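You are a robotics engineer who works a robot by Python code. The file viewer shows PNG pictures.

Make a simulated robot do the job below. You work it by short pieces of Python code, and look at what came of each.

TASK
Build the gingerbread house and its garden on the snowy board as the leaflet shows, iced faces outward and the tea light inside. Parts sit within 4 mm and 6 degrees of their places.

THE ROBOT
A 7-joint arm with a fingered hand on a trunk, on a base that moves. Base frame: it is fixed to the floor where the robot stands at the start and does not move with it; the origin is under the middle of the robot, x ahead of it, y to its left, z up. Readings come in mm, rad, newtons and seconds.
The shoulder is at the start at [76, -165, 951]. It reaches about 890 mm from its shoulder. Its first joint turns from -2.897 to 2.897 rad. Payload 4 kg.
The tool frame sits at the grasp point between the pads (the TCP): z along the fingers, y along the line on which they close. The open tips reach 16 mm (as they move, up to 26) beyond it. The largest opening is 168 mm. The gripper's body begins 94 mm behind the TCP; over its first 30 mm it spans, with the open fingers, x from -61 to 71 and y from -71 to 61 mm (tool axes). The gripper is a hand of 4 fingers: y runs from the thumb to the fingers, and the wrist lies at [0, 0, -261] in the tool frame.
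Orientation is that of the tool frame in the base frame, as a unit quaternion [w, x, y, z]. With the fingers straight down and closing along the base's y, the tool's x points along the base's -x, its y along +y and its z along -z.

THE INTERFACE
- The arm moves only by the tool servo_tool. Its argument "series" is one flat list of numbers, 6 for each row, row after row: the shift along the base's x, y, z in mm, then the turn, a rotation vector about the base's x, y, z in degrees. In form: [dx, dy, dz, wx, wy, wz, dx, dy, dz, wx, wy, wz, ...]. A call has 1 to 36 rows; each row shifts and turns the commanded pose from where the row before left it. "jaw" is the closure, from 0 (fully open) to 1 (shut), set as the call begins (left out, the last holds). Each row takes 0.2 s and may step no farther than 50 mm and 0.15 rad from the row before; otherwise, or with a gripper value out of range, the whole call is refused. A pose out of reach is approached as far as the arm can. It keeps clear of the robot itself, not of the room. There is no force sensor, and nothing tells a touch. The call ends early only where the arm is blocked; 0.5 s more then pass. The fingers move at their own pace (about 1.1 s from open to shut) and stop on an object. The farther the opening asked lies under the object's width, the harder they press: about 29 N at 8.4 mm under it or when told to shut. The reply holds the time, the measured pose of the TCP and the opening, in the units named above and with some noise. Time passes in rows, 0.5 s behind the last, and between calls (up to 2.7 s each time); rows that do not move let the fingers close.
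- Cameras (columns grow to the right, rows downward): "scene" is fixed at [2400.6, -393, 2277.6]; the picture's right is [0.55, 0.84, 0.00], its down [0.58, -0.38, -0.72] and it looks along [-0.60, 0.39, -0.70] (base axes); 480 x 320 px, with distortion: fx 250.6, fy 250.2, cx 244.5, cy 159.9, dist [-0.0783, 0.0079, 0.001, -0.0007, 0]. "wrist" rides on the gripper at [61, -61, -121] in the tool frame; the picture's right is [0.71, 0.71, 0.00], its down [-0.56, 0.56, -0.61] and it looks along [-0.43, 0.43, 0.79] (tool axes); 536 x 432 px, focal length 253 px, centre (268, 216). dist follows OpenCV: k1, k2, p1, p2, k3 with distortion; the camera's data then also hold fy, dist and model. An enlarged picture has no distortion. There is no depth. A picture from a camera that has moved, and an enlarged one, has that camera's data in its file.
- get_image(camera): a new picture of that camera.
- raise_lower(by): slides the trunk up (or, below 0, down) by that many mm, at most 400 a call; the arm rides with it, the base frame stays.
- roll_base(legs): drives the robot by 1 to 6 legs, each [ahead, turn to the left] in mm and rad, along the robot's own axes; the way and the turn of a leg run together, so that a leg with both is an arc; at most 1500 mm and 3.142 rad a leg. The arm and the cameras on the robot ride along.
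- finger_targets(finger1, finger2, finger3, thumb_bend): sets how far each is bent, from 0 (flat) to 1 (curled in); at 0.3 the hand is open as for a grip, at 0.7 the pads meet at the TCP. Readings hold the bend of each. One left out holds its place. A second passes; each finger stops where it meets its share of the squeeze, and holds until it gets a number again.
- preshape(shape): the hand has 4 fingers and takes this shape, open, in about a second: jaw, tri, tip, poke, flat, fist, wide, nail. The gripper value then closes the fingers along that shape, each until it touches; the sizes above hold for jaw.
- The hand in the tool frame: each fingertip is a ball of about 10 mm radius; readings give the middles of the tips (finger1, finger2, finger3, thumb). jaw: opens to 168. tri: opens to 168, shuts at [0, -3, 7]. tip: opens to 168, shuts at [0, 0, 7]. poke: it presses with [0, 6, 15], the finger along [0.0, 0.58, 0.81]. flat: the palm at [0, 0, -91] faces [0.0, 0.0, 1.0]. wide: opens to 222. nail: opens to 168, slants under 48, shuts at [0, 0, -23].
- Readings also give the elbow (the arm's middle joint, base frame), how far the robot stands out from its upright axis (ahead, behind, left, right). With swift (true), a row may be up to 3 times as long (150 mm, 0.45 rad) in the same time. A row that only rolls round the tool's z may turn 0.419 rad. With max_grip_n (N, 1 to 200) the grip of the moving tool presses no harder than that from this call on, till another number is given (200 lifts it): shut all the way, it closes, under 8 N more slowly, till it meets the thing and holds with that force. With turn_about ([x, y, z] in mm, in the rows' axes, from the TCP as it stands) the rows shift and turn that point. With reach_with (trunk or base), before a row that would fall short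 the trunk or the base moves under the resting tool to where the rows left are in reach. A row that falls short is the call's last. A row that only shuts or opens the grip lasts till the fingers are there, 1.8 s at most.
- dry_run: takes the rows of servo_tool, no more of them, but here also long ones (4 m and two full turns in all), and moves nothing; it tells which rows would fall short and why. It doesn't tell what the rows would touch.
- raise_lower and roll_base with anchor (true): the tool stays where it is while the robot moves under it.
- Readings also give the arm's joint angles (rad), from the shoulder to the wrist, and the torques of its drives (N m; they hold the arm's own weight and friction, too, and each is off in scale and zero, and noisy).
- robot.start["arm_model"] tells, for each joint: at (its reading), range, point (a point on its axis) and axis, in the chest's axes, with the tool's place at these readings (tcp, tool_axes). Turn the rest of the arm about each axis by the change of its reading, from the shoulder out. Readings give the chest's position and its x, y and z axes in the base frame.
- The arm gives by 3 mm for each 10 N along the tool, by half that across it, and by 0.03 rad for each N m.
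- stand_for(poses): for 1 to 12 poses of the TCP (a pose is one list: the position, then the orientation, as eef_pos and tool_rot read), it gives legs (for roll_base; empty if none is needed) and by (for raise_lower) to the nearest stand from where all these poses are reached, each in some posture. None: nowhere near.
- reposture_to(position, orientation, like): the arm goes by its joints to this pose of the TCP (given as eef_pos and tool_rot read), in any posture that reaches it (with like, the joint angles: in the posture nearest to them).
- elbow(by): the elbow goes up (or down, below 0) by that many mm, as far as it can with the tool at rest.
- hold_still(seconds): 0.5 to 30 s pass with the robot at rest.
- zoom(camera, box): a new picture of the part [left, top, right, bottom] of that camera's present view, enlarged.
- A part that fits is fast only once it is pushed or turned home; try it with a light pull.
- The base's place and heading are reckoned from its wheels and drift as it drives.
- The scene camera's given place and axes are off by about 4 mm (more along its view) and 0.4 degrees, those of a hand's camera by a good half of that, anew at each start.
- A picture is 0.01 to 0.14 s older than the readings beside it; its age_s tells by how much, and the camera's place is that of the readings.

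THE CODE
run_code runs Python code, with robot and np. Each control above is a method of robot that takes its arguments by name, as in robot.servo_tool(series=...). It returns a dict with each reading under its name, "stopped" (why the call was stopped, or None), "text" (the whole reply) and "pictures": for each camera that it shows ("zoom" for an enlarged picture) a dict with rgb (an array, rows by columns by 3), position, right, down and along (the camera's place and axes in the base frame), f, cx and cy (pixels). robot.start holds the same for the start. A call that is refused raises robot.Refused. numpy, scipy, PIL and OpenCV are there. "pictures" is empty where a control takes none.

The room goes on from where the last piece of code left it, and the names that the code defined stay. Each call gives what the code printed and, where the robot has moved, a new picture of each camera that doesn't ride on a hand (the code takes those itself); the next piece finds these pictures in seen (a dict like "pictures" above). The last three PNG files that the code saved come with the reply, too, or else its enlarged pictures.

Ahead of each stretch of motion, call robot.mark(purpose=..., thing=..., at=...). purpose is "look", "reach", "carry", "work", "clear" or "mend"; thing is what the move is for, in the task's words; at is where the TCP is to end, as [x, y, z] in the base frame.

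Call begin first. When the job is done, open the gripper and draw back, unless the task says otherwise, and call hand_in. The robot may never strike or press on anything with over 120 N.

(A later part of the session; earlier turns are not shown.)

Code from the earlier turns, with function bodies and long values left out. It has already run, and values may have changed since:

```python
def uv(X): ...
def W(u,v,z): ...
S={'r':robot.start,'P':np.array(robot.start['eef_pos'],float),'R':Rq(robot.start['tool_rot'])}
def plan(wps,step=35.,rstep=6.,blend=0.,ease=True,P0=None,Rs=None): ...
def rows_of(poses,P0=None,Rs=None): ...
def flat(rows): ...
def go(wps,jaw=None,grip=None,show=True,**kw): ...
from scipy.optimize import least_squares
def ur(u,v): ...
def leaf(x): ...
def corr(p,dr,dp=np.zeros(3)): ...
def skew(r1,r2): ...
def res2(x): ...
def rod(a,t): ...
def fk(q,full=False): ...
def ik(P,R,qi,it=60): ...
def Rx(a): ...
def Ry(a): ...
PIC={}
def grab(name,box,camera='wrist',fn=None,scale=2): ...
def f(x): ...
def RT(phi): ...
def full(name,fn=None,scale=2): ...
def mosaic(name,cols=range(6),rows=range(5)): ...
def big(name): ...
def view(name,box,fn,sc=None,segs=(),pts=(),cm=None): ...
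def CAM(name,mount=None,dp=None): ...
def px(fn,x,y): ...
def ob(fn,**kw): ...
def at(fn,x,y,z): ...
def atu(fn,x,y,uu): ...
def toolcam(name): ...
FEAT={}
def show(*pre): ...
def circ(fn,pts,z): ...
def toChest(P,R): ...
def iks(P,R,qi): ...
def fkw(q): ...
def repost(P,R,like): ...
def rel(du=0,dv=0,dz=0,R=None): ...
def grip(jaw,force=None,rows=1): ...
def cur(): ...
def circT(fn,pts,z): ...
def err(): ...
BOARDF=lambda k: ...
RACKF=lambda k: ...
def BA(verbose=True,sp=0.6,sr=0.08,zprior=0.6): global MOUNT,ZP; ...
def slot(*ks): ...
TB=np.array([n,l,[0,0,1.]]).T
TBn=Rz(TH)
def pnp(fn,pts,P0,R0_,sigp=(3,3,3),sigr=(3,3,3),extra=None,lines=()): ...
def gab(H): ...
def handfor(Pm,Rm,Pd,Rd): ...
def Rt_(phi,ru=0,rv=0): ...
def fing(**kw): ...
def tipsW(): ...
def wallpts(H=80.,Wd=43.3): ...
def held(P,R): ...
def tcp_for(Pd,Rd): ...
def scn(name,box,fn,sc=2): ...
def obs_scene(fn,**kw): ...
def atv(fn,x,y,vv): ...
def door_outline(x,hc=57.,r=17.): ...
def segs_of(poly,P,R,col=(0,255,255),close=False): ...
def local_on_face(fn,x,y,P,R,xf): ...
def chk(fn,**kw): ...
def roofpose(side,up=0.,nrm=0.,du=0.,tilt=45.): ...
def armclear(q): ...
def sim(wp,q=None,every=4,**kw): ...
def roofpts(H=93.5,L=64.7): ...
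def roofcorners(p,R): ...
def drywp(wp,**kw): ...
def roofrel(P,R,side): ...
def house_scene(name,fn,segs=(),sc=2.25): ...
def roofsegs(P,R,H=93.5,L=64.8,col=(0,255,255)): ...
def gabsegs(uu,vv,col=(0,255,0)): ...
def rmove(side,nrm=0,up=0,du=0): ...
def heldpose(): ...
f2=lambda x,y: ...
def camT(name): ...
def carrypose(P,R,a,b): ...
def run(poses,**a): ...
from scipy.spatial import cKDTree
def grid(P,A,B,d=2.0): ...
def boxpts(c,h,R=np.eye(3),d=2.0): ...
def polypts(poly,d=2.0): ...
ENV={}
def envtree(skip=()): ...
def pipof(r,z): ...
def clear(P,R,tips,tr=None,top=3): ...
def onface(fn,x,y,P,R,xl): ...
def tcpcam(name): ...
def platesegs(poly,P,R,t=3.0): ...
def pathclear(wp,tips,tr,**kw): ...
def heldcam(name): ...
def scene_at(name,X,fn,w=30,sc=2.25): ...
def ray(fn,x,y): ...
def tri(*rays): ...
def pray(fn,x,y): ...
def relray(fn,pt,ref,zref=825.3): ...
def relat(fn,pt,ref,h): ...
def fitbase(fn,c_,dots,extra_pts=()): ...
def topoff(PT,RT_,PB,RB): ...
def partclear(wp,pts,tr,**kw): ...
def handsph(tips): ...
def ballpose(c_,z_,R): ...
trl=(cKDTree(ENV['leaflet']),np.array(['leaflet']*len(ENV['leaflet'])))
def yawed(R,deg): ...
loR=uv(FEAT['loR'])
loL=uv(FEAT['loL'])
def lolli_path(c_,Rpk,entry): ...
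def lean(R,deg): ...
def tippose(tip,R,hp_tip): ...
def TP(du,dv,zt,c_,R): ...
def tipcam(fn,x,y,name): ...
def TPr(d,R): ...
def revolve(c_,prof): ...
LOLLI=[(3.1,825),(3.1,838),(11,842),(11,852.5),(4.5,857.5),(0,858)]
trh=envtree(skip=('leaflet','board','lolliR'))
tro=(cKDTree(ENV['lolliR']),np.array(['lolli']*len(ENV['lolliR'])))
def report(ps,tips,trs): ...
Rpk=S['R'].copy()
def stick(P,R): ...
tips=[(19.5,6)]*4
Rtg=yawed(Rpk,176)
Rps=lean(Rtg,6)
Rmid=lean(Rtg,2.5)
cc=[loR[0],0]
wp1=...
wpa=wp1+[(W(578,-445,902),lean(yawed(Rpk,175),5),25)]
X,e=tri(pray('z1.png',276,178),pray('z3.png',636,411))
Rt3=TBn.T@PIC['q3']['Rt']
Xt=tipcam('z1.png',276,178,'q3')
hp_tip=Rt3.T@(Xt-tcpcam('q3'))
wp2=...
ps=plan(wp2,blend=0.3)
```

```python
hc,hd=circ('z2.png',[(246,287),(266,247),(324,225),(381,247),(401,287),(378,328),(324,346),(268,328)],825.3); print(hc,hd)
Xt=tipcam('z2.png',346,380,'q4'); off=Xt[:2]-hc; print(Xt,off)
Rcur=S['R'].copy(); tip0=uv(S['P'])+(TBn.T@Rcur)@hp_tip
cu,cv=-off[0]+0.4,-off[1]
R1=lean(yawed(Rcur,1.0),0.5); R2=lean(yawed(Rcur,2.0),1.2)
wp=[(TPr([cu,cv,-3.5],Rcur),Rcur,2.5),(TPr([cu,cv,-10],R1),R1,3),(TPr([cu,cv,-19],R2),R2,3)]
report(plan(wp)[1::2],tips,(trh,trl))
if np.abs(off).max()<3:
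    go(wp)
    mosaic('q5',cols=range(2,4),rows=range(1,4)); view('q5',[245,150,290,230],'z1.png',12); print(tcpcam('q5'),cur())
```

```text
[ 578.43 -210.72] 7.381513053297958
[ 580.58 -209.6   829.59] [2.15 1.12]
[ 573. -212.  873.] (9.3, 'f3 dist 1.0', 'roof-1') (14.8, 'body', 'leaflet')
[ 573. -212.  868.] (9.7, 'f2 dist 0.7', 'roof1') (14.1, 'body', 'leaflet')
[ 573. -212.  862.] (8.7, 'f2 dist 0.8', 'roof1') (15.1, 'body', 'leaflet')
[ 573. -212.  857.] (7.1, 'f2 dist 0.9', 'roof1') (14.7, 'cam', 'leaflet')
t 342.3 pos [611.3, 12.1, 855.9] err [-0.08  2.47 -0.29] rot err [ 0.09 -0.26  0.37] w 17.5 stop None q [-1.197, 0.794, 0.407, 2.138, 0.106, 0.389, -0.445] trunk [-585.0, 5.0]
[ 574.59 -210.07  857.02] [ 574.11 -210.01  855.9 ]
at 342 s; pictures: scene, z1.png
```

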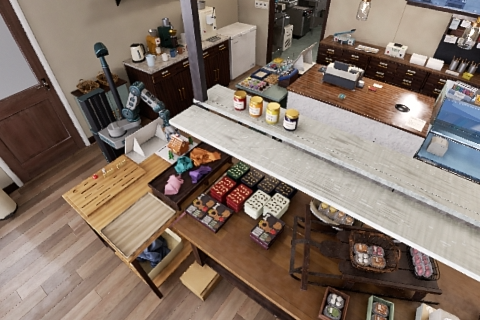

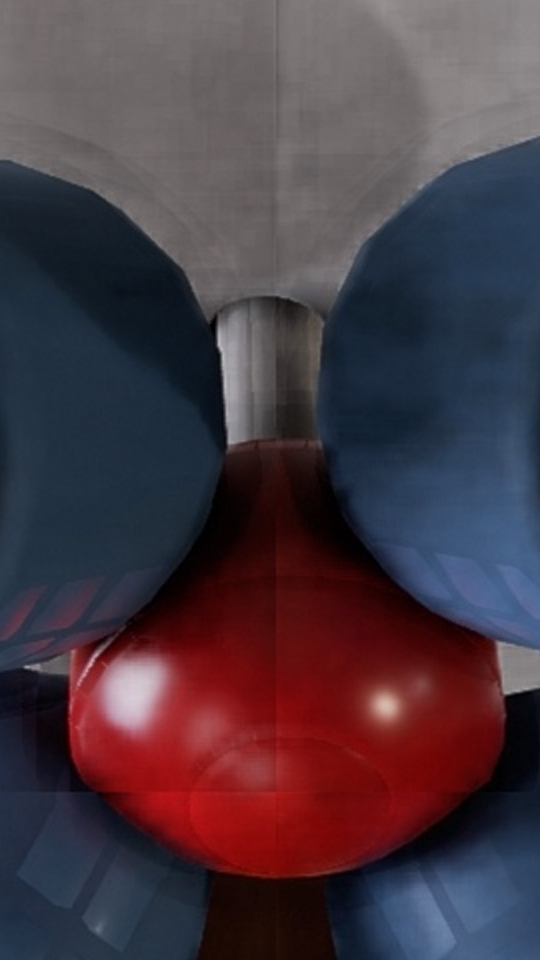

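```python
go([rel(0.4,-0.9,-2.2)],ease=False,step=2.5)
mosaic('q6',cols=range(2,4),rows=range(1,4)); view('q6',[245,150,290,230],'z2.png',12)
print(clear(cur(),S['R'],[(25,6)]*4,trh,2))
robot.mark(purpose='clear',thing='second lollipop',at=(S['P']+W(-15,-60,30)).round().tolist())
grip(1-30/168)
mosaic('q7',cols=range(2,4),rows=range(1,4)); view('q7',[235,150,305,240],'z1.png',11)
```

```text
t 343.1 pos [612.4, 11.7, 855.0] err [0.32 2.77 1.01] rot err [ 0.09 -0.26  0.37] w 18.1 stop None q [-1.196, 0.794, 0.414, 2.138, 0.105, 0.384, -0.447] trunk [-585.0, 5.0]
[(np.float64(4.1), 'f2 dist 0.8', 'roof1'), (np.float64(4.3), 'f3 dist 1.0', 'gables')]
t 344.0 pos [612.5, 11.7, 855.0] err [0.42 2.77 1.01] rot err [ 0.09 -0.26  0.37] w 31.4 stop None q [-1.196, 0.794, 0.414, 2.138, 0.105, 0.384, -0.447] trunk [-585.0, 5.0]
   tips [[25.2, -0.2, 5.7], [-1.2, 26.2, 6.1], [-23.5, -0.1, 6.7], [0.4, -24.2, 6.3]] [0.63, 0.62, 0.63, 0.63]
at 344 s; pictures: scene, z2.png, z1.png
```

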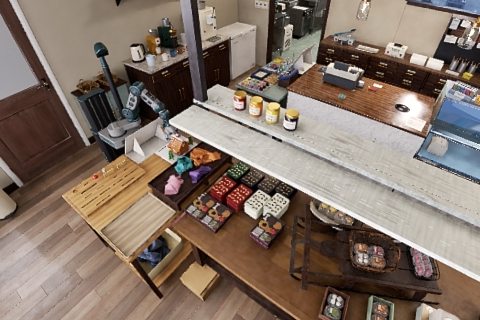

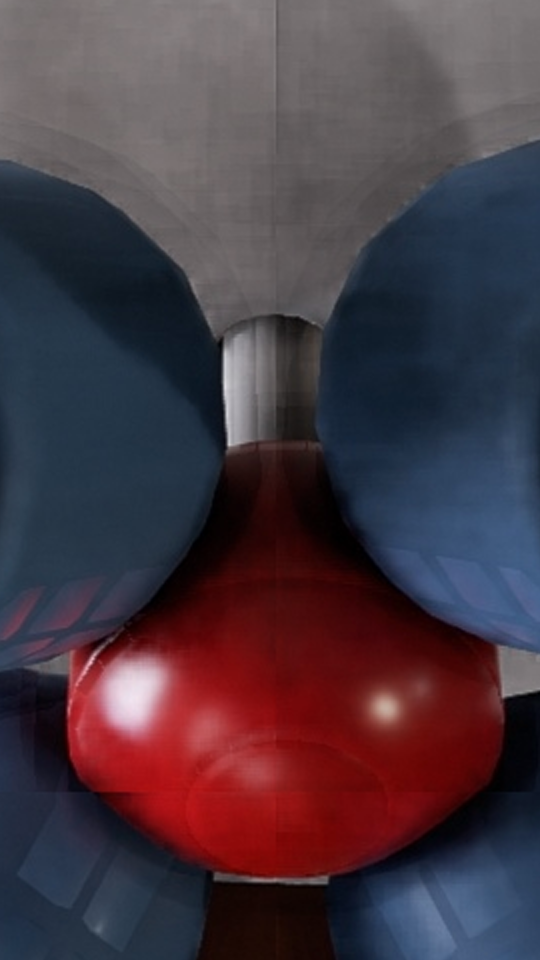

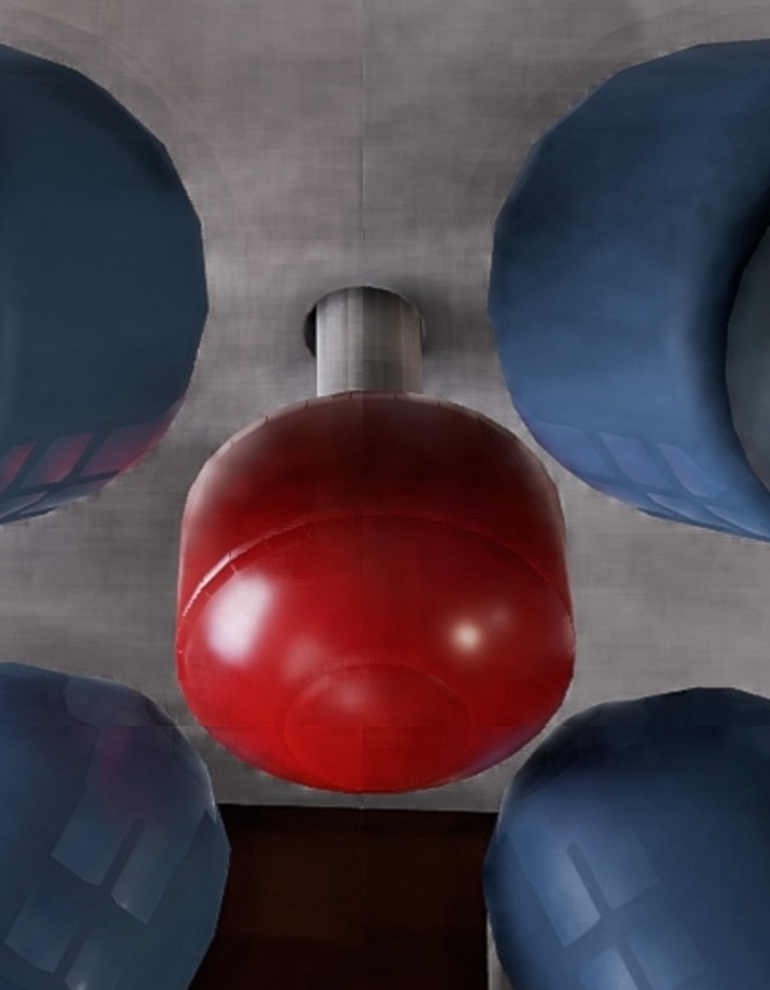

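```python
ENV['lolliL']=revolve([578.0,-210.0],LOLLI)
X_=np.vstack([ENV['lolliR'],ENV['lolliL']]); tro=(cKDTree(X_),np.array(['lolliR']*len(ENV['lolliR'])+['lolliL']*len(ENV['lolliL'])))
trh=envtree(skip=('leaflet','board','lolliR','lolliL')); tr=envtree()
Pn=cur().copy(); Pc_=uv(S['P']); dE=Pc_-Pn; Rc_=S['R'].copy(); Rx1=lean(yawed(Rc_,-2),1.5); Rx2=lean(yawed(Rc_,-2),4.8)
wpA=[(TB@(Pc_+[-0.5,0.5,10]),Rc_,6),(TB@(Pc_+[-4,1,20]),yawed(Rc_,-1),7),(TB@(Pc_+[-11,-10,28]),Rx1,10),(W(555.5,-265,883),Rx2,18),(W(555.5,-345,883),Rx2,24),(W(575,-420,895),Rx2,30),(W(595,-480,912),yawed(Rx2,-8),30)]
pa=plan(wpA,blend=0.2); report(pa,[(25,6)]*4,(trh,trl,tro))
view('q1',[445,168,520,235],'z1.png',12); view('p0',[438,112,518,178],'z2.png',12)
sH=uv(FEAT['stemH'])
for phi in (-100,-90,-80,-70):
    for ru,rv in ((0,0),(-4,-3)):
        R=Rt_(phi,ru,rv); print(phi,ru,rv,clear(ballpose(sH,839,R),R,[(25,6)]*4,envtree(skip=('board',)),3))
```

```text
[ 574. -213.  856.] (5.1, 'f2 dist 0.8', 'roof1') (14.1, 'cam', 'leaflet') (-0.6, 'f2 dist 0.0', 'lolliL')
[ 573. -213.  861.] (6.2, 'f2 dist 0.7', 'roof1') (15.3, 'cam', 'leaflet') (1.1, 'f2 dist 0.0', 'lolliL')
[ 572. -213.  867.] (7.8, 'f3 dist 1.0', 'gables') (16.6, 'cam', 'leaflet') (5.1, 'f2 dist 0.0', 'lolliL')
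[ 569. -214.  873.] (6.0, 'f3 dist 1.0', 'roof-1') (16.6, 'body', 'leaflet') (8.4, 'f2 dist 0.0', 'lolliL')
[ 565. -219.  879.] (5.6, 'f3 dist 1.0', 'roof-1') (14.1, 'cam', 'leaflet') (9.6, 'f2 dist 0.0', 'lolliL')
[ 561. -231.  882.] (7.7, 'f3 dist 1.0', 'roof-1') (9.6, 'cam', 'leaflet') (11.3, 'f2 dist 0.0', 'lolliL')
[ 558. -248.  883.] (10.6, 'f3 dist 1.0', 'roof-1') (9.4, 'cam', 'leaflet') (17.1, 'f2 dist 0.0', 'lolliL')
[ 556. -267.  883.] (9.8, 'f2 dist 1.0', 'roof1') (8.1, 'cam', 'leaflet') (13.0, 'f3 dist 0.0', 'lolliR')
[ 555. -290.  883.] (11.4, 'f2 dist 1.0', 'roof1') (7.7, 'cam', 'leaflet') (14.0, 'f3 dist 0.0', 'lolliR')
[ 555. -313.  883.] (9.7, 'f2 dist 1.0', 'roof-1') (7.7, 'cam', 'leaflet') (11.6, 'f2 dist 0.0', 'lolliR')
[ 556. -338.  883.] (10.2, 'f2 dist 1.0', 'roof-1') (8.1, 'cam', 'leaflet') (20.7, 'f2 dist 0.0', 'lolliR')
[ 560. -364.  886.] (19.6, 'f2 dist 0.9', 'roof-1') (10.5, 'cam', 'leaflet') (40.9, 'f2 dist 0.1', 'lolliR')
[ 568. -393.  891.] (35.5, 'f2 dist 0.5', 'roof-1') (14.6, 'cam', 'leaflet') (67.2, 'f2 dist 0.1', 'lolliR')
[ 576. -421.  896.] (59.6, 'f2 dist 0.5', 'gables') (18.7, 'cam', 'leaflet') (93.0, 'f1 dist 0.1', 'lolliR')
[ 584. -449.  903.] (67.6, 'f2 dist 0.9', 'topR') (23.2, 'cam', 'leaflet') (118.1, 'f1 dist 0.3', 'lolliR')
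[ 592. -471.  910.] (76.5, 'f2 dist 0.9', 'topR') (27.0, 'cam', 'leaflet') (138.8, 'f1 dist 0.5', 'lolliR')
[ 595. -480.  912.] (81.8, 'f2 dist 0.9', 'topR') (28.6, 'cam', 'leaflet') (145.9, 'f1 dist 0.9', 'lolliR')
-100 0 0 [(np.float64(7.2), 'f3 dist 0.4', 'lolliL'), (np.float64(8.6), 'f2 dist 1.0', 'roof1'), (np.float64(9.1), 'f2 dist 0.9', 'gables')]
-100 -4 -3 [(np.float64(9.6), 'f3 dist 0.4', 'lolliL'), (np.float64(10.9), 'f2 dist 0.9', 'gables'), (np.float64(12.9), 'f2 dist 1.0', 'roof1')]
-90 0 0 [(np.float64(9.1), 'f3 dist 0.4', 'lolliL'), (np.float64(10.3), 'f2 dist 1.0', 'baseL'), (np.float64(10.9), 'f3 prox', 'roof1')]
-90 -4 -3 [(np.float64(11.3), 'f3 dist 0.4', 'lolliL'), (np.float64(13.8), 'f2 dist 1.0', 'baseL'), (np.float64(14.0), 'f3 dist 1.0', 'roof1')]
-80 0 0 [(np.float64(1.0), 'f3 prox', 'roof1'), (np.float64(10.8), 'f2 dist 1.0', 'baseL'), (np.float64(13.2), 'f3 dist 0.4', 'lolliL')]
-80 -4 -3 [(np.float64(3.3), 'f3 dist 1.0', 'roof1'), (np.float64(14.7), 'f2 dist 1.0', 'baseL'), (np.float64(15.0), 'f3 dist 0.3', 'lolliL')]
-70 0 0 [(np.float64(-9.2), 'f3 prox', 'roof1'), (np.float64(5.8), 'f3 dist 0.6', 'gables'), (np.float64(15.6), 'f2 dist 1.0', 'baseL')]
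-70 -4 -3 [(np.float64(-7.3), 'f3 dist 1.0', 'roof1'), (np.float64(11.0), 'f3 dist 0.4', 'gables'), (np.float64(20.1), 'f2 dist 1.0', 'baseL')]
at 344 s; pictures: z1.png, z2.png
```

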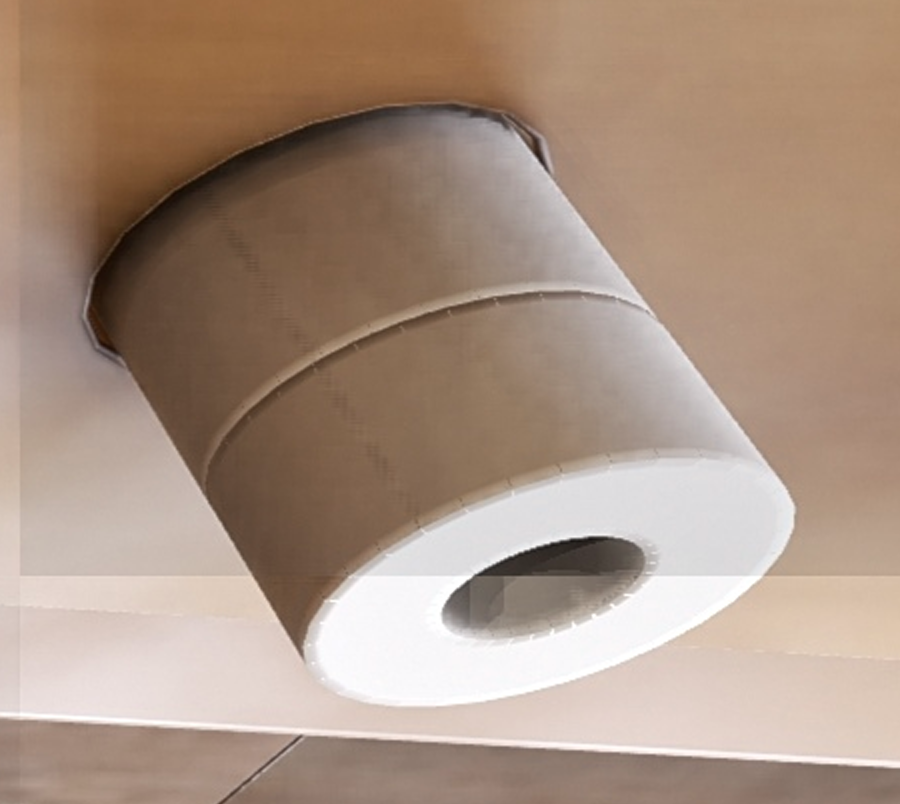

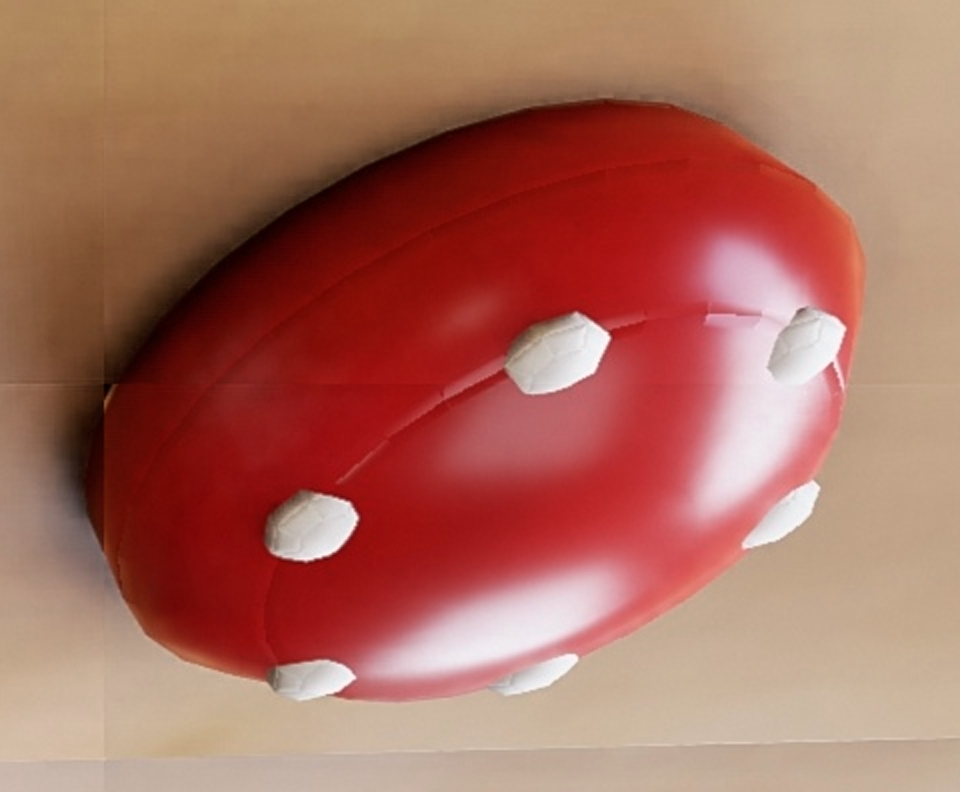

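```python
hc,hd=circ('z1.png',[(84,315),(92,275),(130,228),(230,158),(330,118),(420,102),(500,112),(540,135),(552,172),(100,350)],820.4); print('rack hole',hc,hd)
for z_ in (844,846,848): print(z_,circ('z1.png',[(302,655),(320,600),(420,520),(560,463),(660,449),(750,460),(795,510),(760,578),(620,660),(450,704),(350,698)],z_),circ('z1.png',[(437,615),(470,570),(540,541),(610,533),(655,555),(630,608),(560,638),(480,645)],z_))
Rs_=RT(-180); Pg=np.array([347.3,-799.6,846.0])
wpA=[(TB@(Pc_+[-0.3,1.8,10]),Rc_,6),(TB@(Pc_+[-4,2,20]),yawed(Rc_,-1),7),(TB@(Pc_+[-11,-9,28]),Rx1,10),(W(555.5,-265,883),Rx2,18),(W(555.5,-345,883),Rx2,24),(W(575,-420,895),Rx2,30),(W(595,-480,912),yawed(Rx2,-8),30)]
pa=plan(wpA,blend=0.2)
wpB=[(W(600,-600,940),Rt_(-95,-3,-3)),(W(500,-760,945),Rt_(-150)),(TB@(Pg+[30,0,72]),Rt_(-176)),(TB@(Pg+[0,0,36]),Rs_,22),(TB@Pg,Rs_,12)]
pb=plan(wpB,blend=0.5,rstep=8,P0=pa[-1][0],Rs=pa[-1][1]); print(len(pa),len(pb))
print(min(float(clear(uv(p_),R_,[(31,7)]*4,trl,1)[0][0]) for p_,R_ in pb))
```

```text
rack hole [ 345.5  -800.74] 23.76735873266664
844 (array([ 342.92, -804.21]), np.float64(23.193099766663675)) (array([ 342.26, -805.05]), np.float64(10.849734501263084))
846 (array([ 345.23, -801.33]), np.float64(22.76524563431267)) (array([ 344.58, -802.15]), np.float64(10.649584293185526))
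848 (array([ 347.55, -798.45]), np.float64(22.33739150181271)) (array([ 346.91, -799.26]), np.float64(10.449434085213642))
17 23
28.8
at 344 s; pictures: none, as the robot has not moved
```

```python
Pg=np.array([346.6,-800.2,845.3])
wpB=[(W(600,-600,940),Rt_(-95,-3,-3)),(W(500,-760,945),Rt_(-150)),(TB@(Pg+[30,0,72]),Rt_(-176)),(TB@(Pg+[0,0,36]),Rs_,22),(TB@Pg,Rs_,12)]
robot.mark(purpose='clear',thing='second lollipop',at=pa[-1][0].round().tolist())
run(pa)
mosaic('q8'); view('q8',[330,40,536,260],'z2.png',4.5)
pb=plan(wpB,blend=0.5,rstep=8)
r=robot.dry_run(series=flat(rows_of(pb))); print(r['text'][:120])
if 'every row' in r['text']:
    robot.mark(purpose='reach',thing='mushroom stem',at=pb[-1][0].round().tolist())
    run(pb,jaw=1-44/168,max_grip_n=10)
    mosaic('m1'); view('m1',[230,145,310,240],'z1.png',10); view('m1',[0,0,536,360],'z3.png',2)
    print(tcpcam('m1'),cur(),uv(S['P']))
```

```text
t 347.9 pos [729.1, -229.8, 911.8] err [ 0.8   2.17 -0.2 ] rot err [ 0.01 -0.2   0.25] w 30.5 stop None q [-0.747, 1.08, 0.164, 2.222, -0.012, 0.611, -0.946] trunk [-585.0, 5.0]
every row is in reach
fingertips at the last pose, as now bent (base frame): [[636.0, -610.0, 840.0], [623.0, -642.0, 83
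t 353.0 pos [613.1, -620.1, 847.1] err [0.4  0.22 1.8 ] rot err [-0.11 -0.02  0.33] w 43.9 stop None q [-0.134, 1.632, 0.44, 2.101, -0.002, 0.6, 0.079] trunk [-585.0, 5.0]
[ 345.23 -797.71  845.24] [ 346.93 -799.88  847.1 ] [ 346.48 -799.93  845.3 ]
at 353 s; pictures: scene, z2.png, z1.png, z3.png
```

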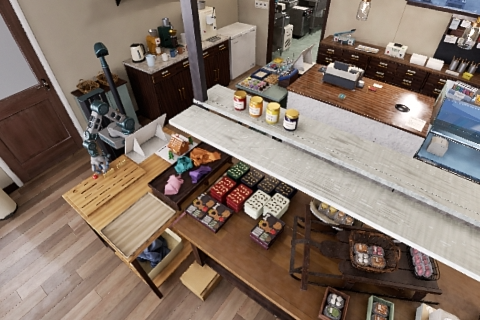

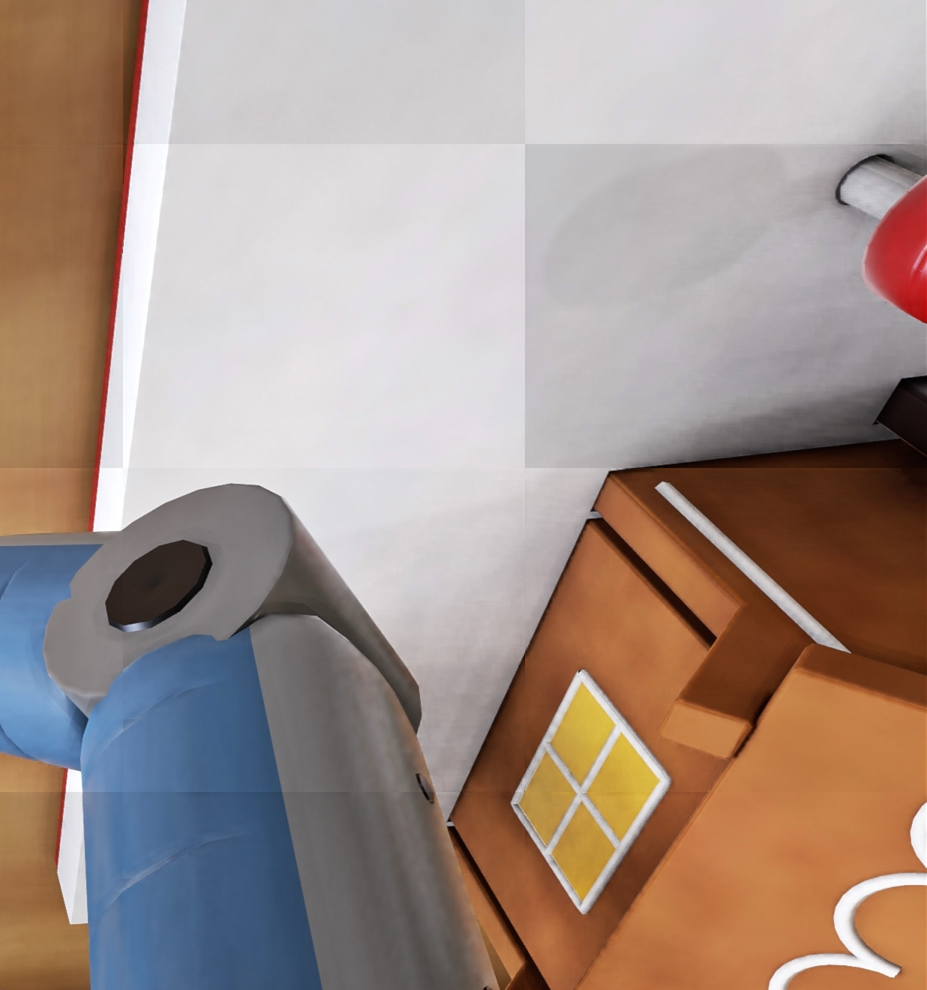

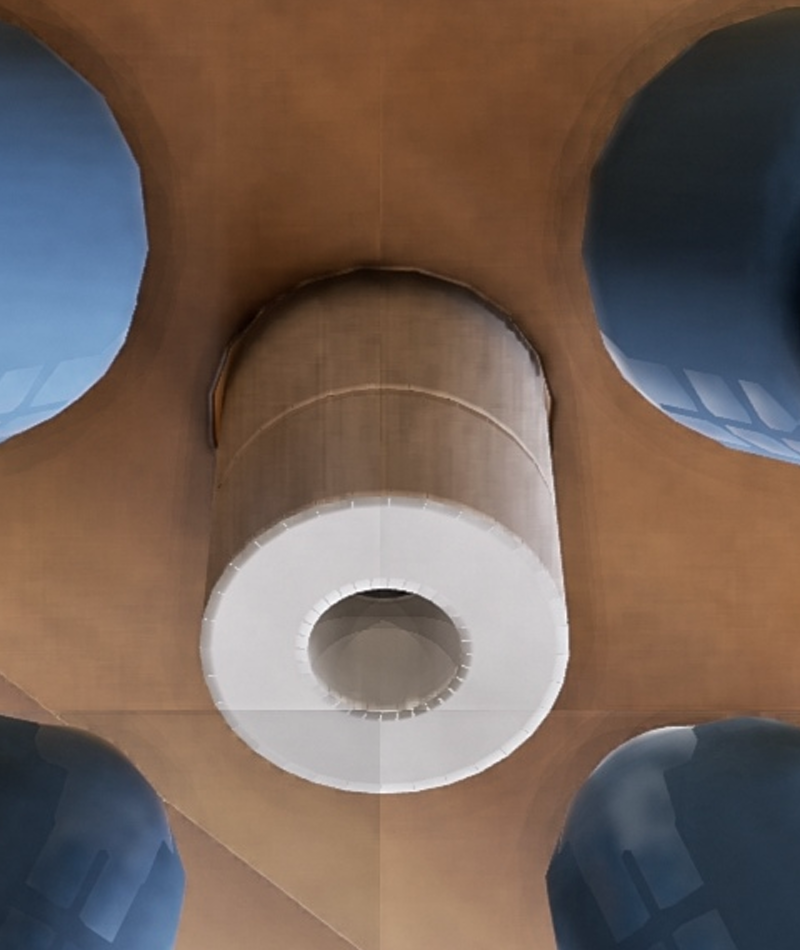

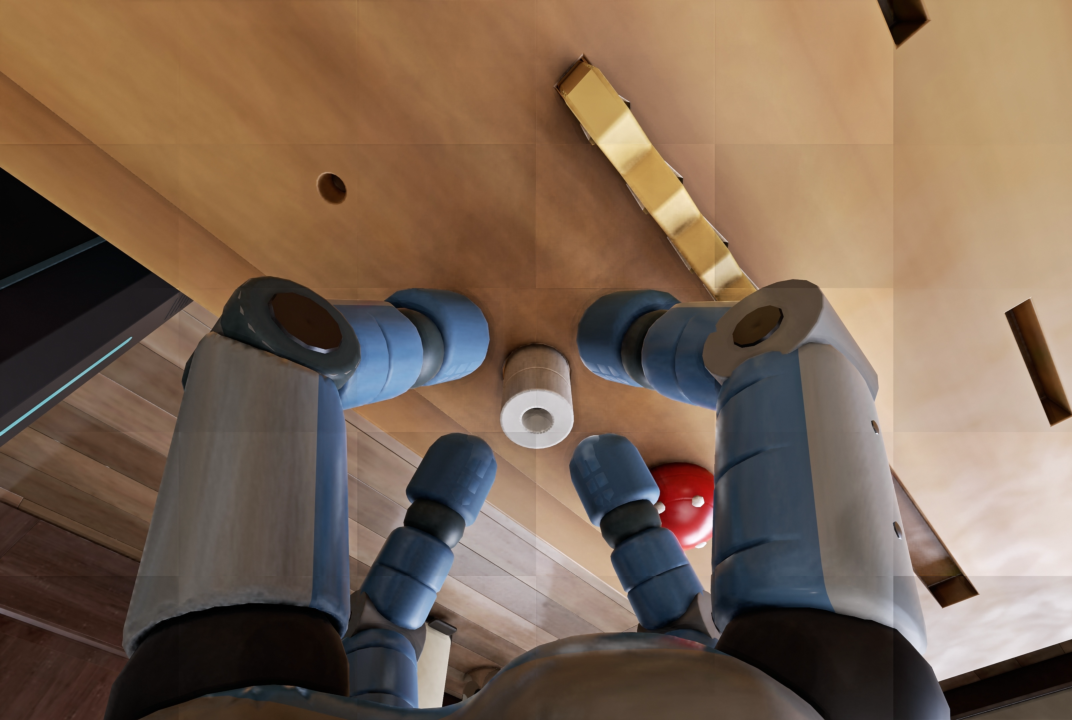

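```python
hc,hd=circ('z1.png',[(212,440),(209,392),(228,345),(275,300),(330,274),(370,267),(415,270),(470,290),(515,322),(540,357),(553,405)],820.4); print('rack hole',hc,hd)
for z_ in (845,846,847): print(z_,circ('z1.png',[(199,650),(215,590),(265,530),(330,497),(385,490),(450,500),(520,540),(560,600),(570,655),(545,725),(470,778),(390,795),(310,783),(230,728)],z_))
tc,td=circ('z1.png',[(199,650),(215,590),(265,530),(330,497),(385,490),(450,500),(520,540),(560,600),(570,655),(545,725),(470,778),(390,795),(310,783),(230,728)],846)
print('bore',circ('z1.png',[(308,650),(330,608),(385,589),(440,608),(462,652),(440,695),(385,712),(330,695)],845.5))
d_=np.array([tc[0],tc[1],838.5])-(tcpcam('m1')+[0,0,-6.5]); print(d_)
```

```text
rack hole [ 346.43 -797.98] 23.322775208856708
845 (array([ 345.86, -798.91]), np.float64(22.482208266866078))
846 (array([ 346.37, -798.38]), np.float64(22.298752841194226))
847 (array([ 346.89, -797.86]), np.float64(22.11529741546291))
bore (array([ 346.02, -798.73]), np.float64(9.217796711635174))
[ 1.15 -0.67 -0.24]
at 353 s; pictures: none, as the robot has not moved
```

```python
go([rel(0.9,-0.7,-0.3)],ease=False)
grip(1.0,10,rows=1)
mosaic('m2',cols=range(2,4),rows=range(1,4)); view('m2',[230,145,310,240],'z1.png',10)
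Rpk=S['R'].copy(); Rtg=yawed(Rpk,87)
Ph=np.array([sH[0],sH[1],825.3+5+37.0])
wp=[(S['P']+[0,0,18],Rpk,8),(S['P']+W(3,0,70),yawed(Rpk,4),28),(W(500,-740,985),yawed(Rpk,35),38),(W(610,-520,1035),yawed(Rpk,62),38),(W(605,-280,1040),Rtg,38),(TB@(Ph+[-6,0,160]),Rtg),(TB@(Ph+[-5,2,40]),Rtg,32),(TB@Ph,Rtg,14)]
ps=plan(wp,blend=0.6,rstep=8); print(len(ps)); tips=[(18.5,6)]*4
def stemclear(P,R):
    X=P+np.array([[0,0,z] for z in (10,20,28)])@(TBn.T@R).T; return round(float(trh[0].query(X)[0].min()-15),1)
for i,(p_,R_) in enumerate(ps):
    if i>14: print(i,uv(p_).round(),*[[(float(a),b,c) for a,b,c in clear(uv(p_),R_,tips,t_,1)][0] for t_ in (trh,trl,tro)],stemclear(uv(p_),R_))
sim(wp,every=4,blend=0.6,rstep=8); r=drywp(wp,blend=0.6,rstep=8)
```

```text
t 353.5 pos [613.3, -619.2, 846.9] err [-0.5   1.44  1.9 ] rot err [-0.11 -0.02  0.33] w 43.9 stop None q [-0.133, 1.628, 0.443, 2.098, -0.002, 0.6, 0.08] trunk [-585.0, 5.0]
t 355.1 pos [613.5, -619.4, 846.9] err [-0.3   1.24  1.9 ] rot err [-0.11 -0.02  0.33] w 18.8 stop None q [-0.133, 1.628, 0.443, 2.096, -0.002, 0.6, 0.082] trunk [-585.0, 5.0]
   tips [[18.5, 0.0, 6.0], [-0.6, 16.4, 6.4], [-16.6, 0.0, 5.5], [-0.6, -18.8, 6.5]] [0.66, 0.66, 0.66, 0.65]
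35
15 [ 597. -543. 1029.] (190.3, 'f1 dist 0.2', 'topR') (72.7, 'f4 dist 1.0', 'leaflet') (270.5, 'f1 dist 0.1', 'lolliR') 192.2
16 [ 607. -509. 1034.] (166.3, 'f1 dist 0.1', 'topR') (80.7, 'f4 dist 1.0', 'leaflet') (248.3, 'f1 dist 0.1', 'lolliR') 164.1
17 [ 609. -472. 1036.] (146.5, 'f1 dist 0.1', 'topR') (81.5, 'f4 dist 1.0', 'leaflet') (225.0, 'f1 dist 0.0', 'lolliR') 139.9
18 [ 608. -435. 1037.] (131.5, 'f1 dist 0.0', 'topR') (79.5, 'f4 dist 1.0', 'leaflet') (202.8, 'f1 dist 0.0', 'lolliR') 121.2
19 [ 607. -398. 1038.] (115.1, 'f1 dist 0.9', 'ridge') (77.8, 'f4 dist 1.0', 'leaflet') (184.7, 'f1 dist 0.0', 'lolliR') 108.6
20 [ 606. -360. 1038.] (87.7, 'f1 dist 0.1', 'ridge') (76.3, 'f4 dist 1.0', 'leaflet') (172.7, 'f1 dist 0.0', 'lolliR') 91.5
21 [ 606. -323. 1039.] (61.9, 'f1 dist 0.0', 'ridge') (75.0, 'f4 dist 1.0', 'leaflet') (167.1, 'f4 dist 0.0', 'lolliR') 57.6
22 [ 604. -287. 1039.] (46.8, 'f1 dist 0.0', 'ridge') (73.1, 'f4 dist 1.0', 'leaflet') (165.4, 'f4 dist 0.0', 'lolliR') 29.5
23 [ 601. -252. 1037.] (43.3, 'f2 dist 0.0', 'ridge') (69.5, 'f4 dist 1.0', 'leaflet') (166.1, 'f3 dist 0.0', 'lolliR') 19.9
24 [ 596. -218. 1034.] (45.0, 'f3 dist 0.0', 'ridge') (64.5, 'f4 dist 1.0', 'leaflet') (160.3, 'f4 dist 0.0', 'lolliL') 28.5
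25 [ 592. -184. 1031.] (57.8, 'f3 dist 0.1', 'ridge') (59.5, 'f4 dist 1.0', 'leaflet') (157.7, 'f3 dist 0.0', 'lolliL') 54.8
26 [ 588. -157. 1021.] (71.2, 'f3 dist 0.2', 'ridge') (55.2, 'f4 dist 1.0', 'leaflet') (151.0, 'f3 dist 0.0', 'lolliL') 74.5
27 [ 587. -145. 1000.] (70.0, 'f3 dist 0.5', 'ridge') (56.7, 'f4 dist 1.0', 'leaflet') (133.4, 'f3 dist 0.0', 'lolliL') 69.4
28 [ 587. -144.  970.] (52.7, 'f3 dist 0.9', 'ridge') (64.5, 'f4 prox', 'leaflet') (105.0, 'f3 dist 0.0', 'lolliL') 50.5
29 [ 587. -143.  938.] (38.9, 'f3 dist 0.1', 'roof1') (72.0, 'f4 prox', 'leaflet') (77.3, 'f3 dist 0.0', 'lolliL') 33.8
30 [ 588. -143.  912.] (25.8, 'f3 dist 0.1', 'roof1') (80.0, 'body', 'leaflet') (56.2, 'f3 dist 0.0', 'lolliL') 30.5
31 [ 589. -143.  894.] (19.6, 'f3 dist 0.2', 'roof1') (81.3, 'body', 'leaflet') (41.5, 'f3 dist 0.1', 'lolliL') 30.5
32 [ 591. -144.  880.] (15.4, 'f2 dist 0.3', 'gables') (83.1, 'body', 'leaflet') (32.2, 'f3 dist 0.1', 'lolliL') 32.9
33 [ 592. -144.  871.] (13.9, 'f3 dist 0.9', 'roof1') (84.0, 'body', 'leaflet') (26.8, 'f3 dist 0.2', 'lolliL') 35.9
34 [ 592. -144.  867.] (13.5, 'f3 dist 0.9', 'roof1') (84.4, 'body', 'leaflet') (24.7, 'f3 dist 0.2', 'lolliL') 37.4
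0 [ 347.38 -800.63  847.09] [-0.13  1.63  0.44  2.09 -0.    0.6   0.09] 0.0 leaflet 147
4 [ 355.4  -798.3   905.52] [-0.14  1.62  0.29  2.06 -0.    0.79  0.04] 0.0 leaflet 148
8 [ 468.53 -752.26  970.33] [-0.28  1.4   0.19  1.93 -0.    1.01 -0.04] 0.0 leaflet 152
12 [ 549.07 -641.29 1007.39] [-0.48  1.24  0.11  1.9  -0.    1.13  0.  ] 0.0 leaflet 120
16 [ 606.6  -508.6  1034.06] [-0.66  1.04  0.11  1.81 -0.    1.22  0.1 ] 0.0 leaflet 159
20 [ 606.48 -360.45 1038.32] [-0.87  0.89  0.11  1.79 -0.    1.24  0.2 ] 0.0 leaflet 161
24 [ 596.36 -217.71 1034.17] [-1.03  0.71  0.24  1.64 -0.    1.26  0.39] 0.0 leaflet 150
28 [ 586.9  -143.5   969.69] [-1.12  0.64  0.42  1.62 -0.    1.11  0.55] 0.0 leaflet 125
32 [ 590.82 -143.82  880.15] [-1.13  0.66  0.59  1.7  -0.    0.86  0.54] 0.0 leaflet 129
end [ 592.42 -144.46  867.3 ] [-1.13  0.66  0.62  1.7  -0.    0.83  0.53] 0.0 130
35 rows
every row is in reach
at 355 s; pictures: scene, z1.png
```

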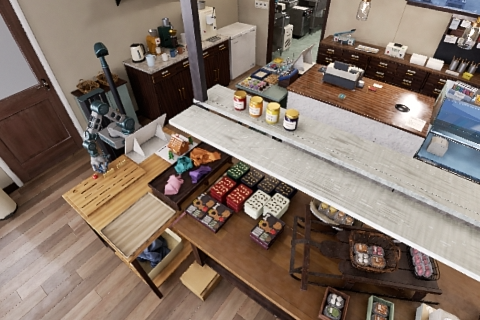

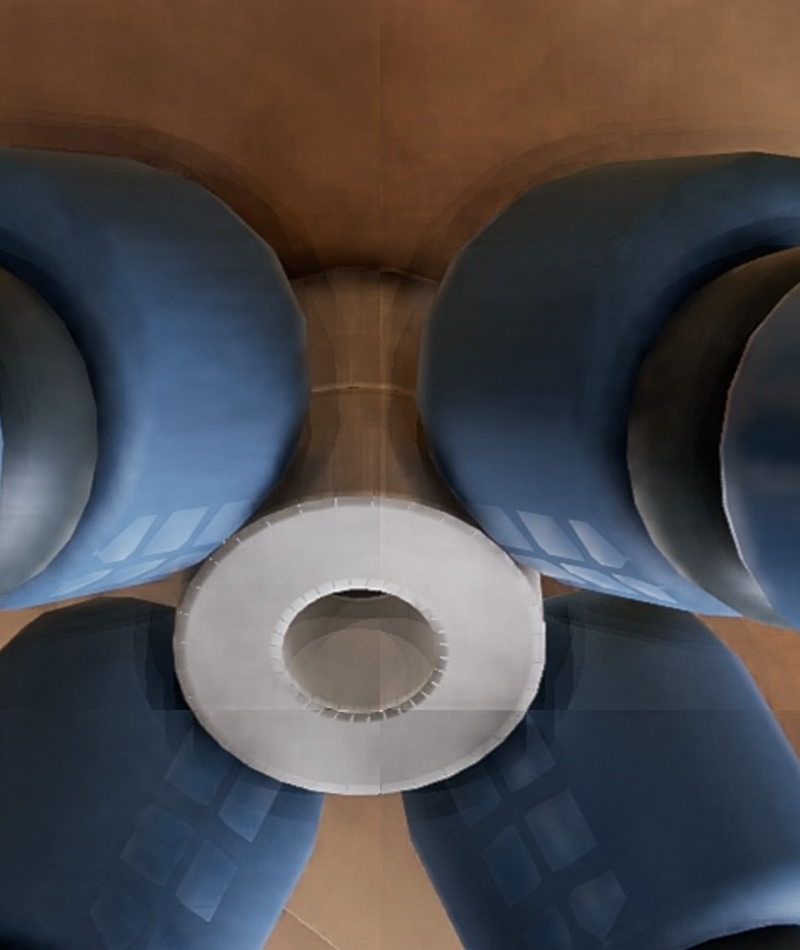

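```python
robot.mark(purpose='carry',thing='mushroom stem',at=(TB@(Ph-[0,0,21])).round().tolist())
run(ps)
print(cur(),uv(S['P']),tcpcam if 0 else '')
mosaic('m3'); view('m3',[230,135,310,240],'z1.png',9); view('m3',[0,0,536,400],'z2.png',2)
scene_at('s11',[592,-144,860],'z3.png',w=24)
```

```text
t 362.6 pos [604.7, 80.3, 868.0] err [0.07 0.45 0.7 ] rot err [-0.03  0.16  0.  ] w 18.8 stop None q [-1.093, 0.611, 0.606, 1.709, -0.003, 0.829, 0.546] trunk [-585.0, 5.0]
[ 592.65 -144.06  868.  ] [ 592.42 -144.46  867.3 ]
at 363 s; pictures: scene, z1.png, z2.png, z3.png
```

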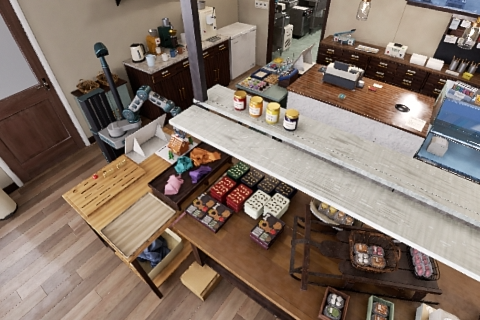

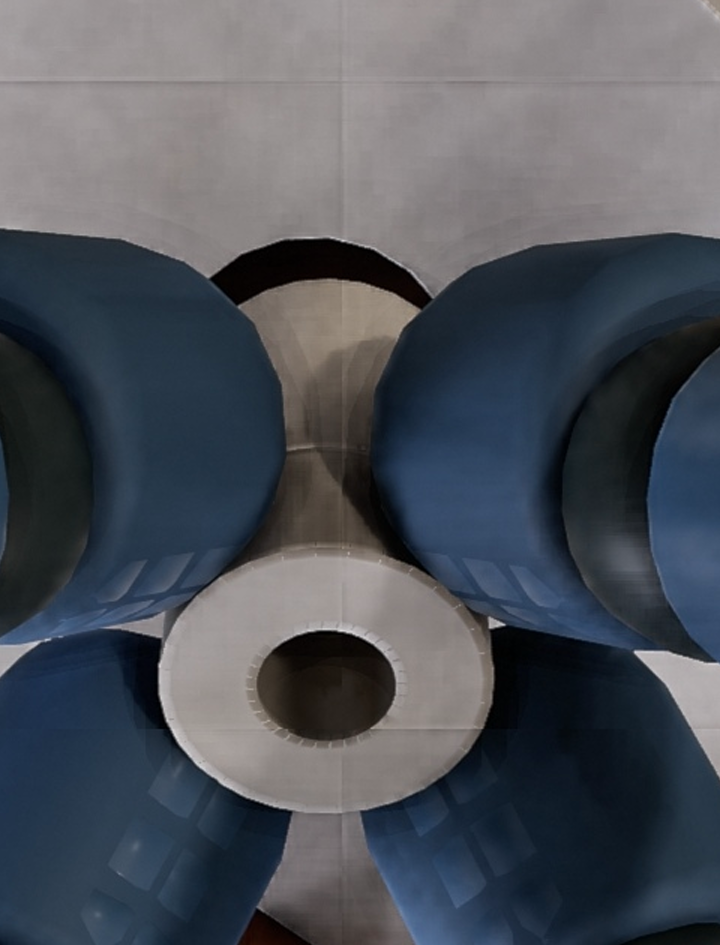

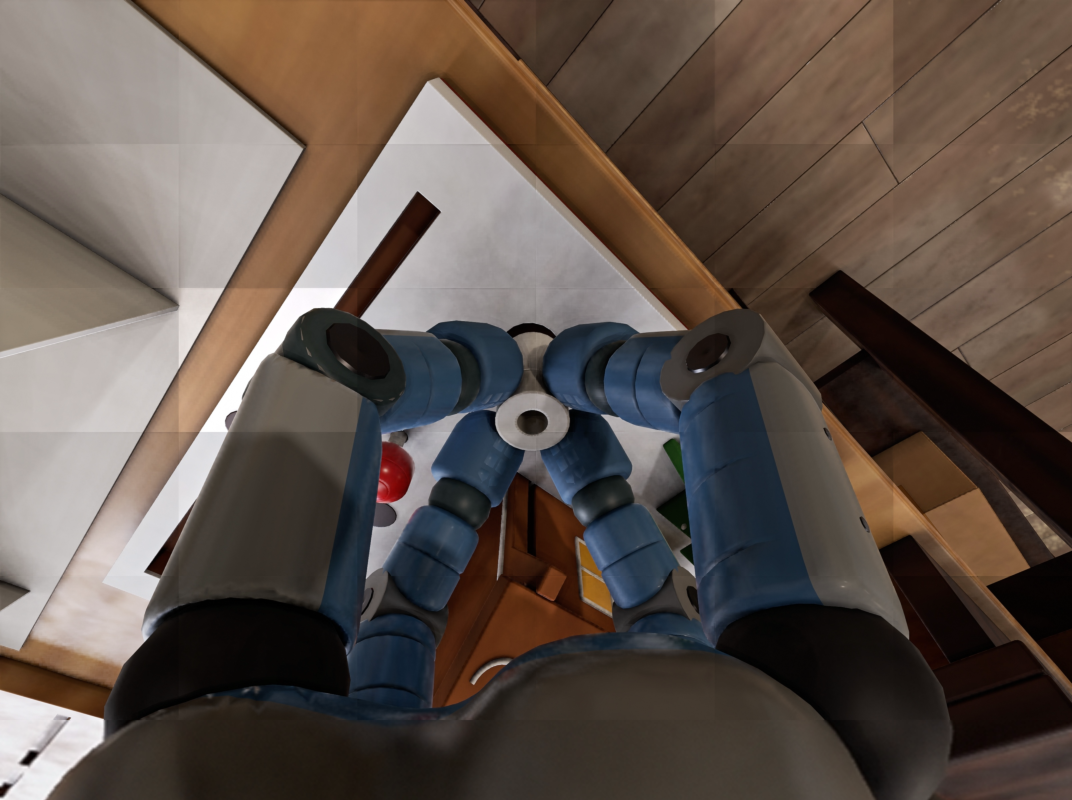

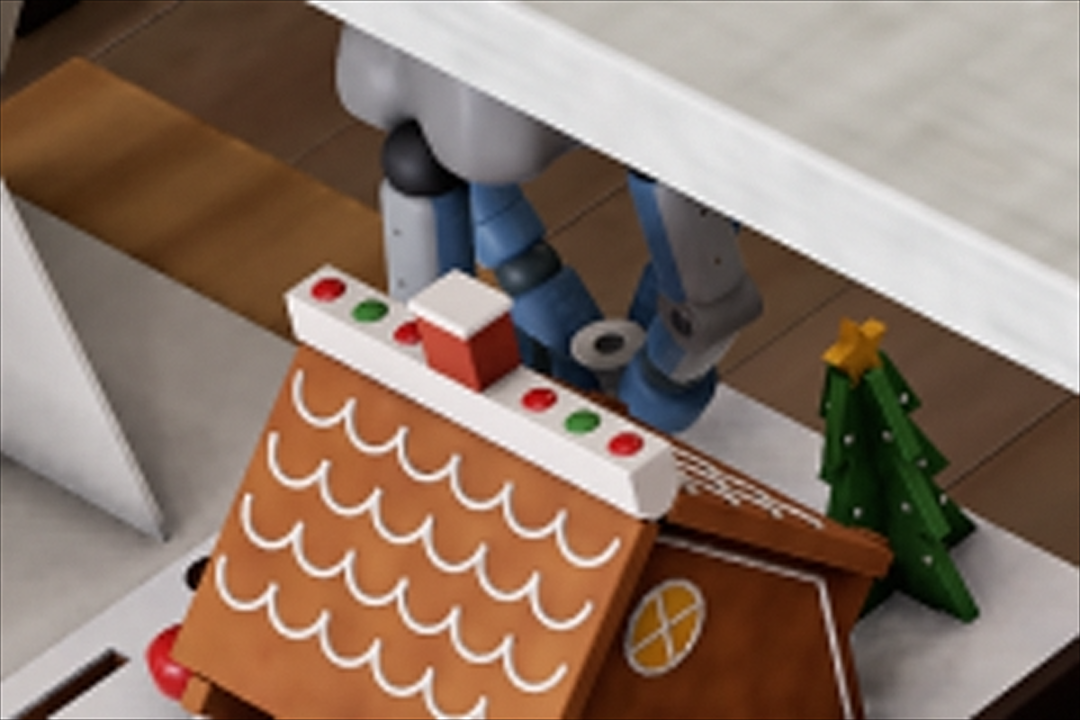

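```python
def circR(fn,pts,z,r_0,c0):
    Q=np.array([at(fn,x,y,z)[:2] for x,y in pts]); s=least_squares(lambda c:np.linalg.norm(Q-c,axis=1)-r_0,np.array(c0[:2],float)); return s.x,np.abs(s.fun).max().round(2)
hp_=[(210,277),(245,252),(285,240),(325,238),(370,247),(405,268),(432,297)]
print('hole free',circ('z1.png',hp_,825.3)); hc=circR('z1.png',hp_,825.3,11.65,sH)[0]; print(hc)
tcz=tcpcam('m3'); print(tcz)
tp_=[(159,682),(172,625),(215,573),(275,549),(326,543),(385,552),(450,587),(486,637),(494,682),(475,745),(410,796),(330,814),(250,797),(185,748)]
tc,td=circ('z1.png',tp_,tcz[2]+0.8); print('top',tc,td,tc-hc)
for L_ in (36.5,37.5,38.5,39.5): print(L_,[circR('z1.png',[(238,305),(280,285),(325,278),(370,285),(420,308)],tcz[2]+0.8-L_,rr,sH)[0]-hc for rr in (10.5,11.0)],tcz[2]+0.8-L_-825.3)
```

```text
hole free (array([ 591.56, -144.17]), np.float64(22.50140531608841))
[ 591.84 -144.55]
[ 592.93 -143.87  866.  ]
top [ 593.4  -144.23] 22.329106632321203 [1.56 0.31]
36.5 [array([0.69, 1.  ]), array([1.06, 0.58])] 5.002744977978978
37.5 [array([1.02, 0.64]), array([1.38, 0.22])] 4.002744977978978
38.5 [array([1.34, 0.27]), array([ 1.7 , -0.15])] 3.0027449779789777
39.5 [array([ 1.66, -0.09]), array([ 2.03, -0.51])] 2.0027449779789777
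at 363 s; pictures: none, as the robot has not moved
```

```python
go([rel(-1.3,-0.3,-2.7)],step=2)
mosaic('m4',cols=range(2,4),rows=range(1,4)); view('m4',[245,150,290,190],'z1.png',20); print(tcpcam('m4'),cur())
```

```text
t 364.0 pos [604.3, 81.6, 864.6] err [0.77 2.5  0.  ] rot err [0.07 0.09 0.  ] w 18.9 stop None q [-1.094, 0.613, 0.611, 1.712, -0.003, 0.82, 0.548] trunk [-585.0, 5.0]
[ 591.4  -144.35  863.53] [ 592.75 -142.71  864.6 ]
at 364 s; pictures: scene, z1.png
```

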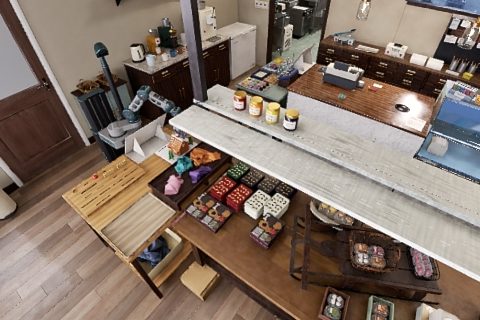

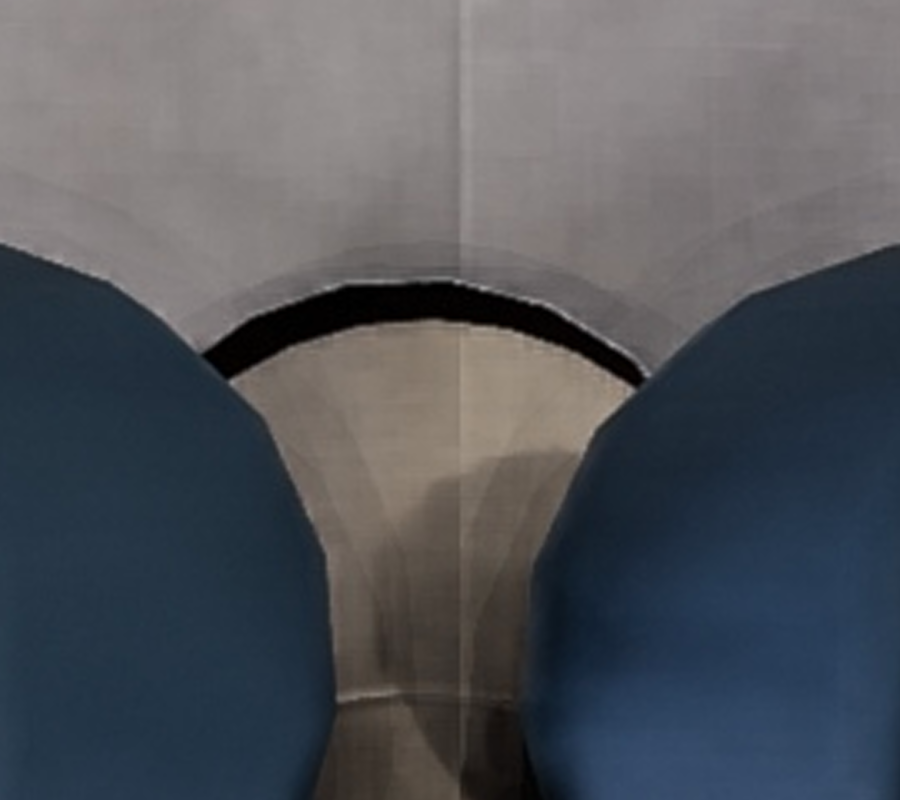

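```python
hc=circR('z1.png',[(200,355),(250,315),(340,283),(400,281),(455,282),(540,302),(620,350),(647,380)],825.3,11.6,sH); print(hc); hc=hc[0]
tcz=tcpcam('m4'); top=tcz[:2]+(TBn.T@PIC['m4']['Rt']@PIC['m3']['Rt'].T@TBn@np.r_[tc-tcpcam('m3')[:2],0])[:2]; print('top',top-hc)
for L_ in (36.5,37.5,38.5): print(L_,[circR('z1.png',[(228,380),(300,342),(370,322),(430,318),(500,326),(570,349),(635,388)],tcz[2]+0.8-L_,rr,sH)[0]-hc for rr in (10.5,11.0)],tcz[2]+0.8-L_-825.3)
```

```text
(array([ 590.86, -145.82]), np.float64(0.21))
top [1.  1.1]
36.5 [array([-0.17,  1.17]), array([0.19, 0.75])] 2.529844411739191
37.5 [array([0.15, 0.8 ]), array([0.51, 0.38])] 1.529844411739191
38.5 [array([0.47, 0.43]), array([0.84, 0.02])] 0.529844411739191
at 364 s; pictures: none, as the robot has not moved
```

```python
go([rel(-0.6,-0.7,-0.8)+(1.5,),rel(-0.6,-0.7,-8.5)+(2.5,)])
mosaic('m5',cols=range(2,4),rows=range(1,4)); view('m5',[230,135,310,240],'z1.png',9); print(tcpcam('m5'),cur())
```

```text
t 365.7 pos [603.4, 79.8, 855.8] err [ 0.18  1.57 -0.3 ] rot err [0.07 0.09 0.  ] w 18.4 stop None q [-1.14, 0.675, 0.642, 1.698, -0.003, 0.801, 0.531] trunk [-585.0, 5.0]
[ 591.92 -145.2   854.43] [ 591.26 -144.06  855.8 ]
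at 366 s; pictures: scene, z1.png
```

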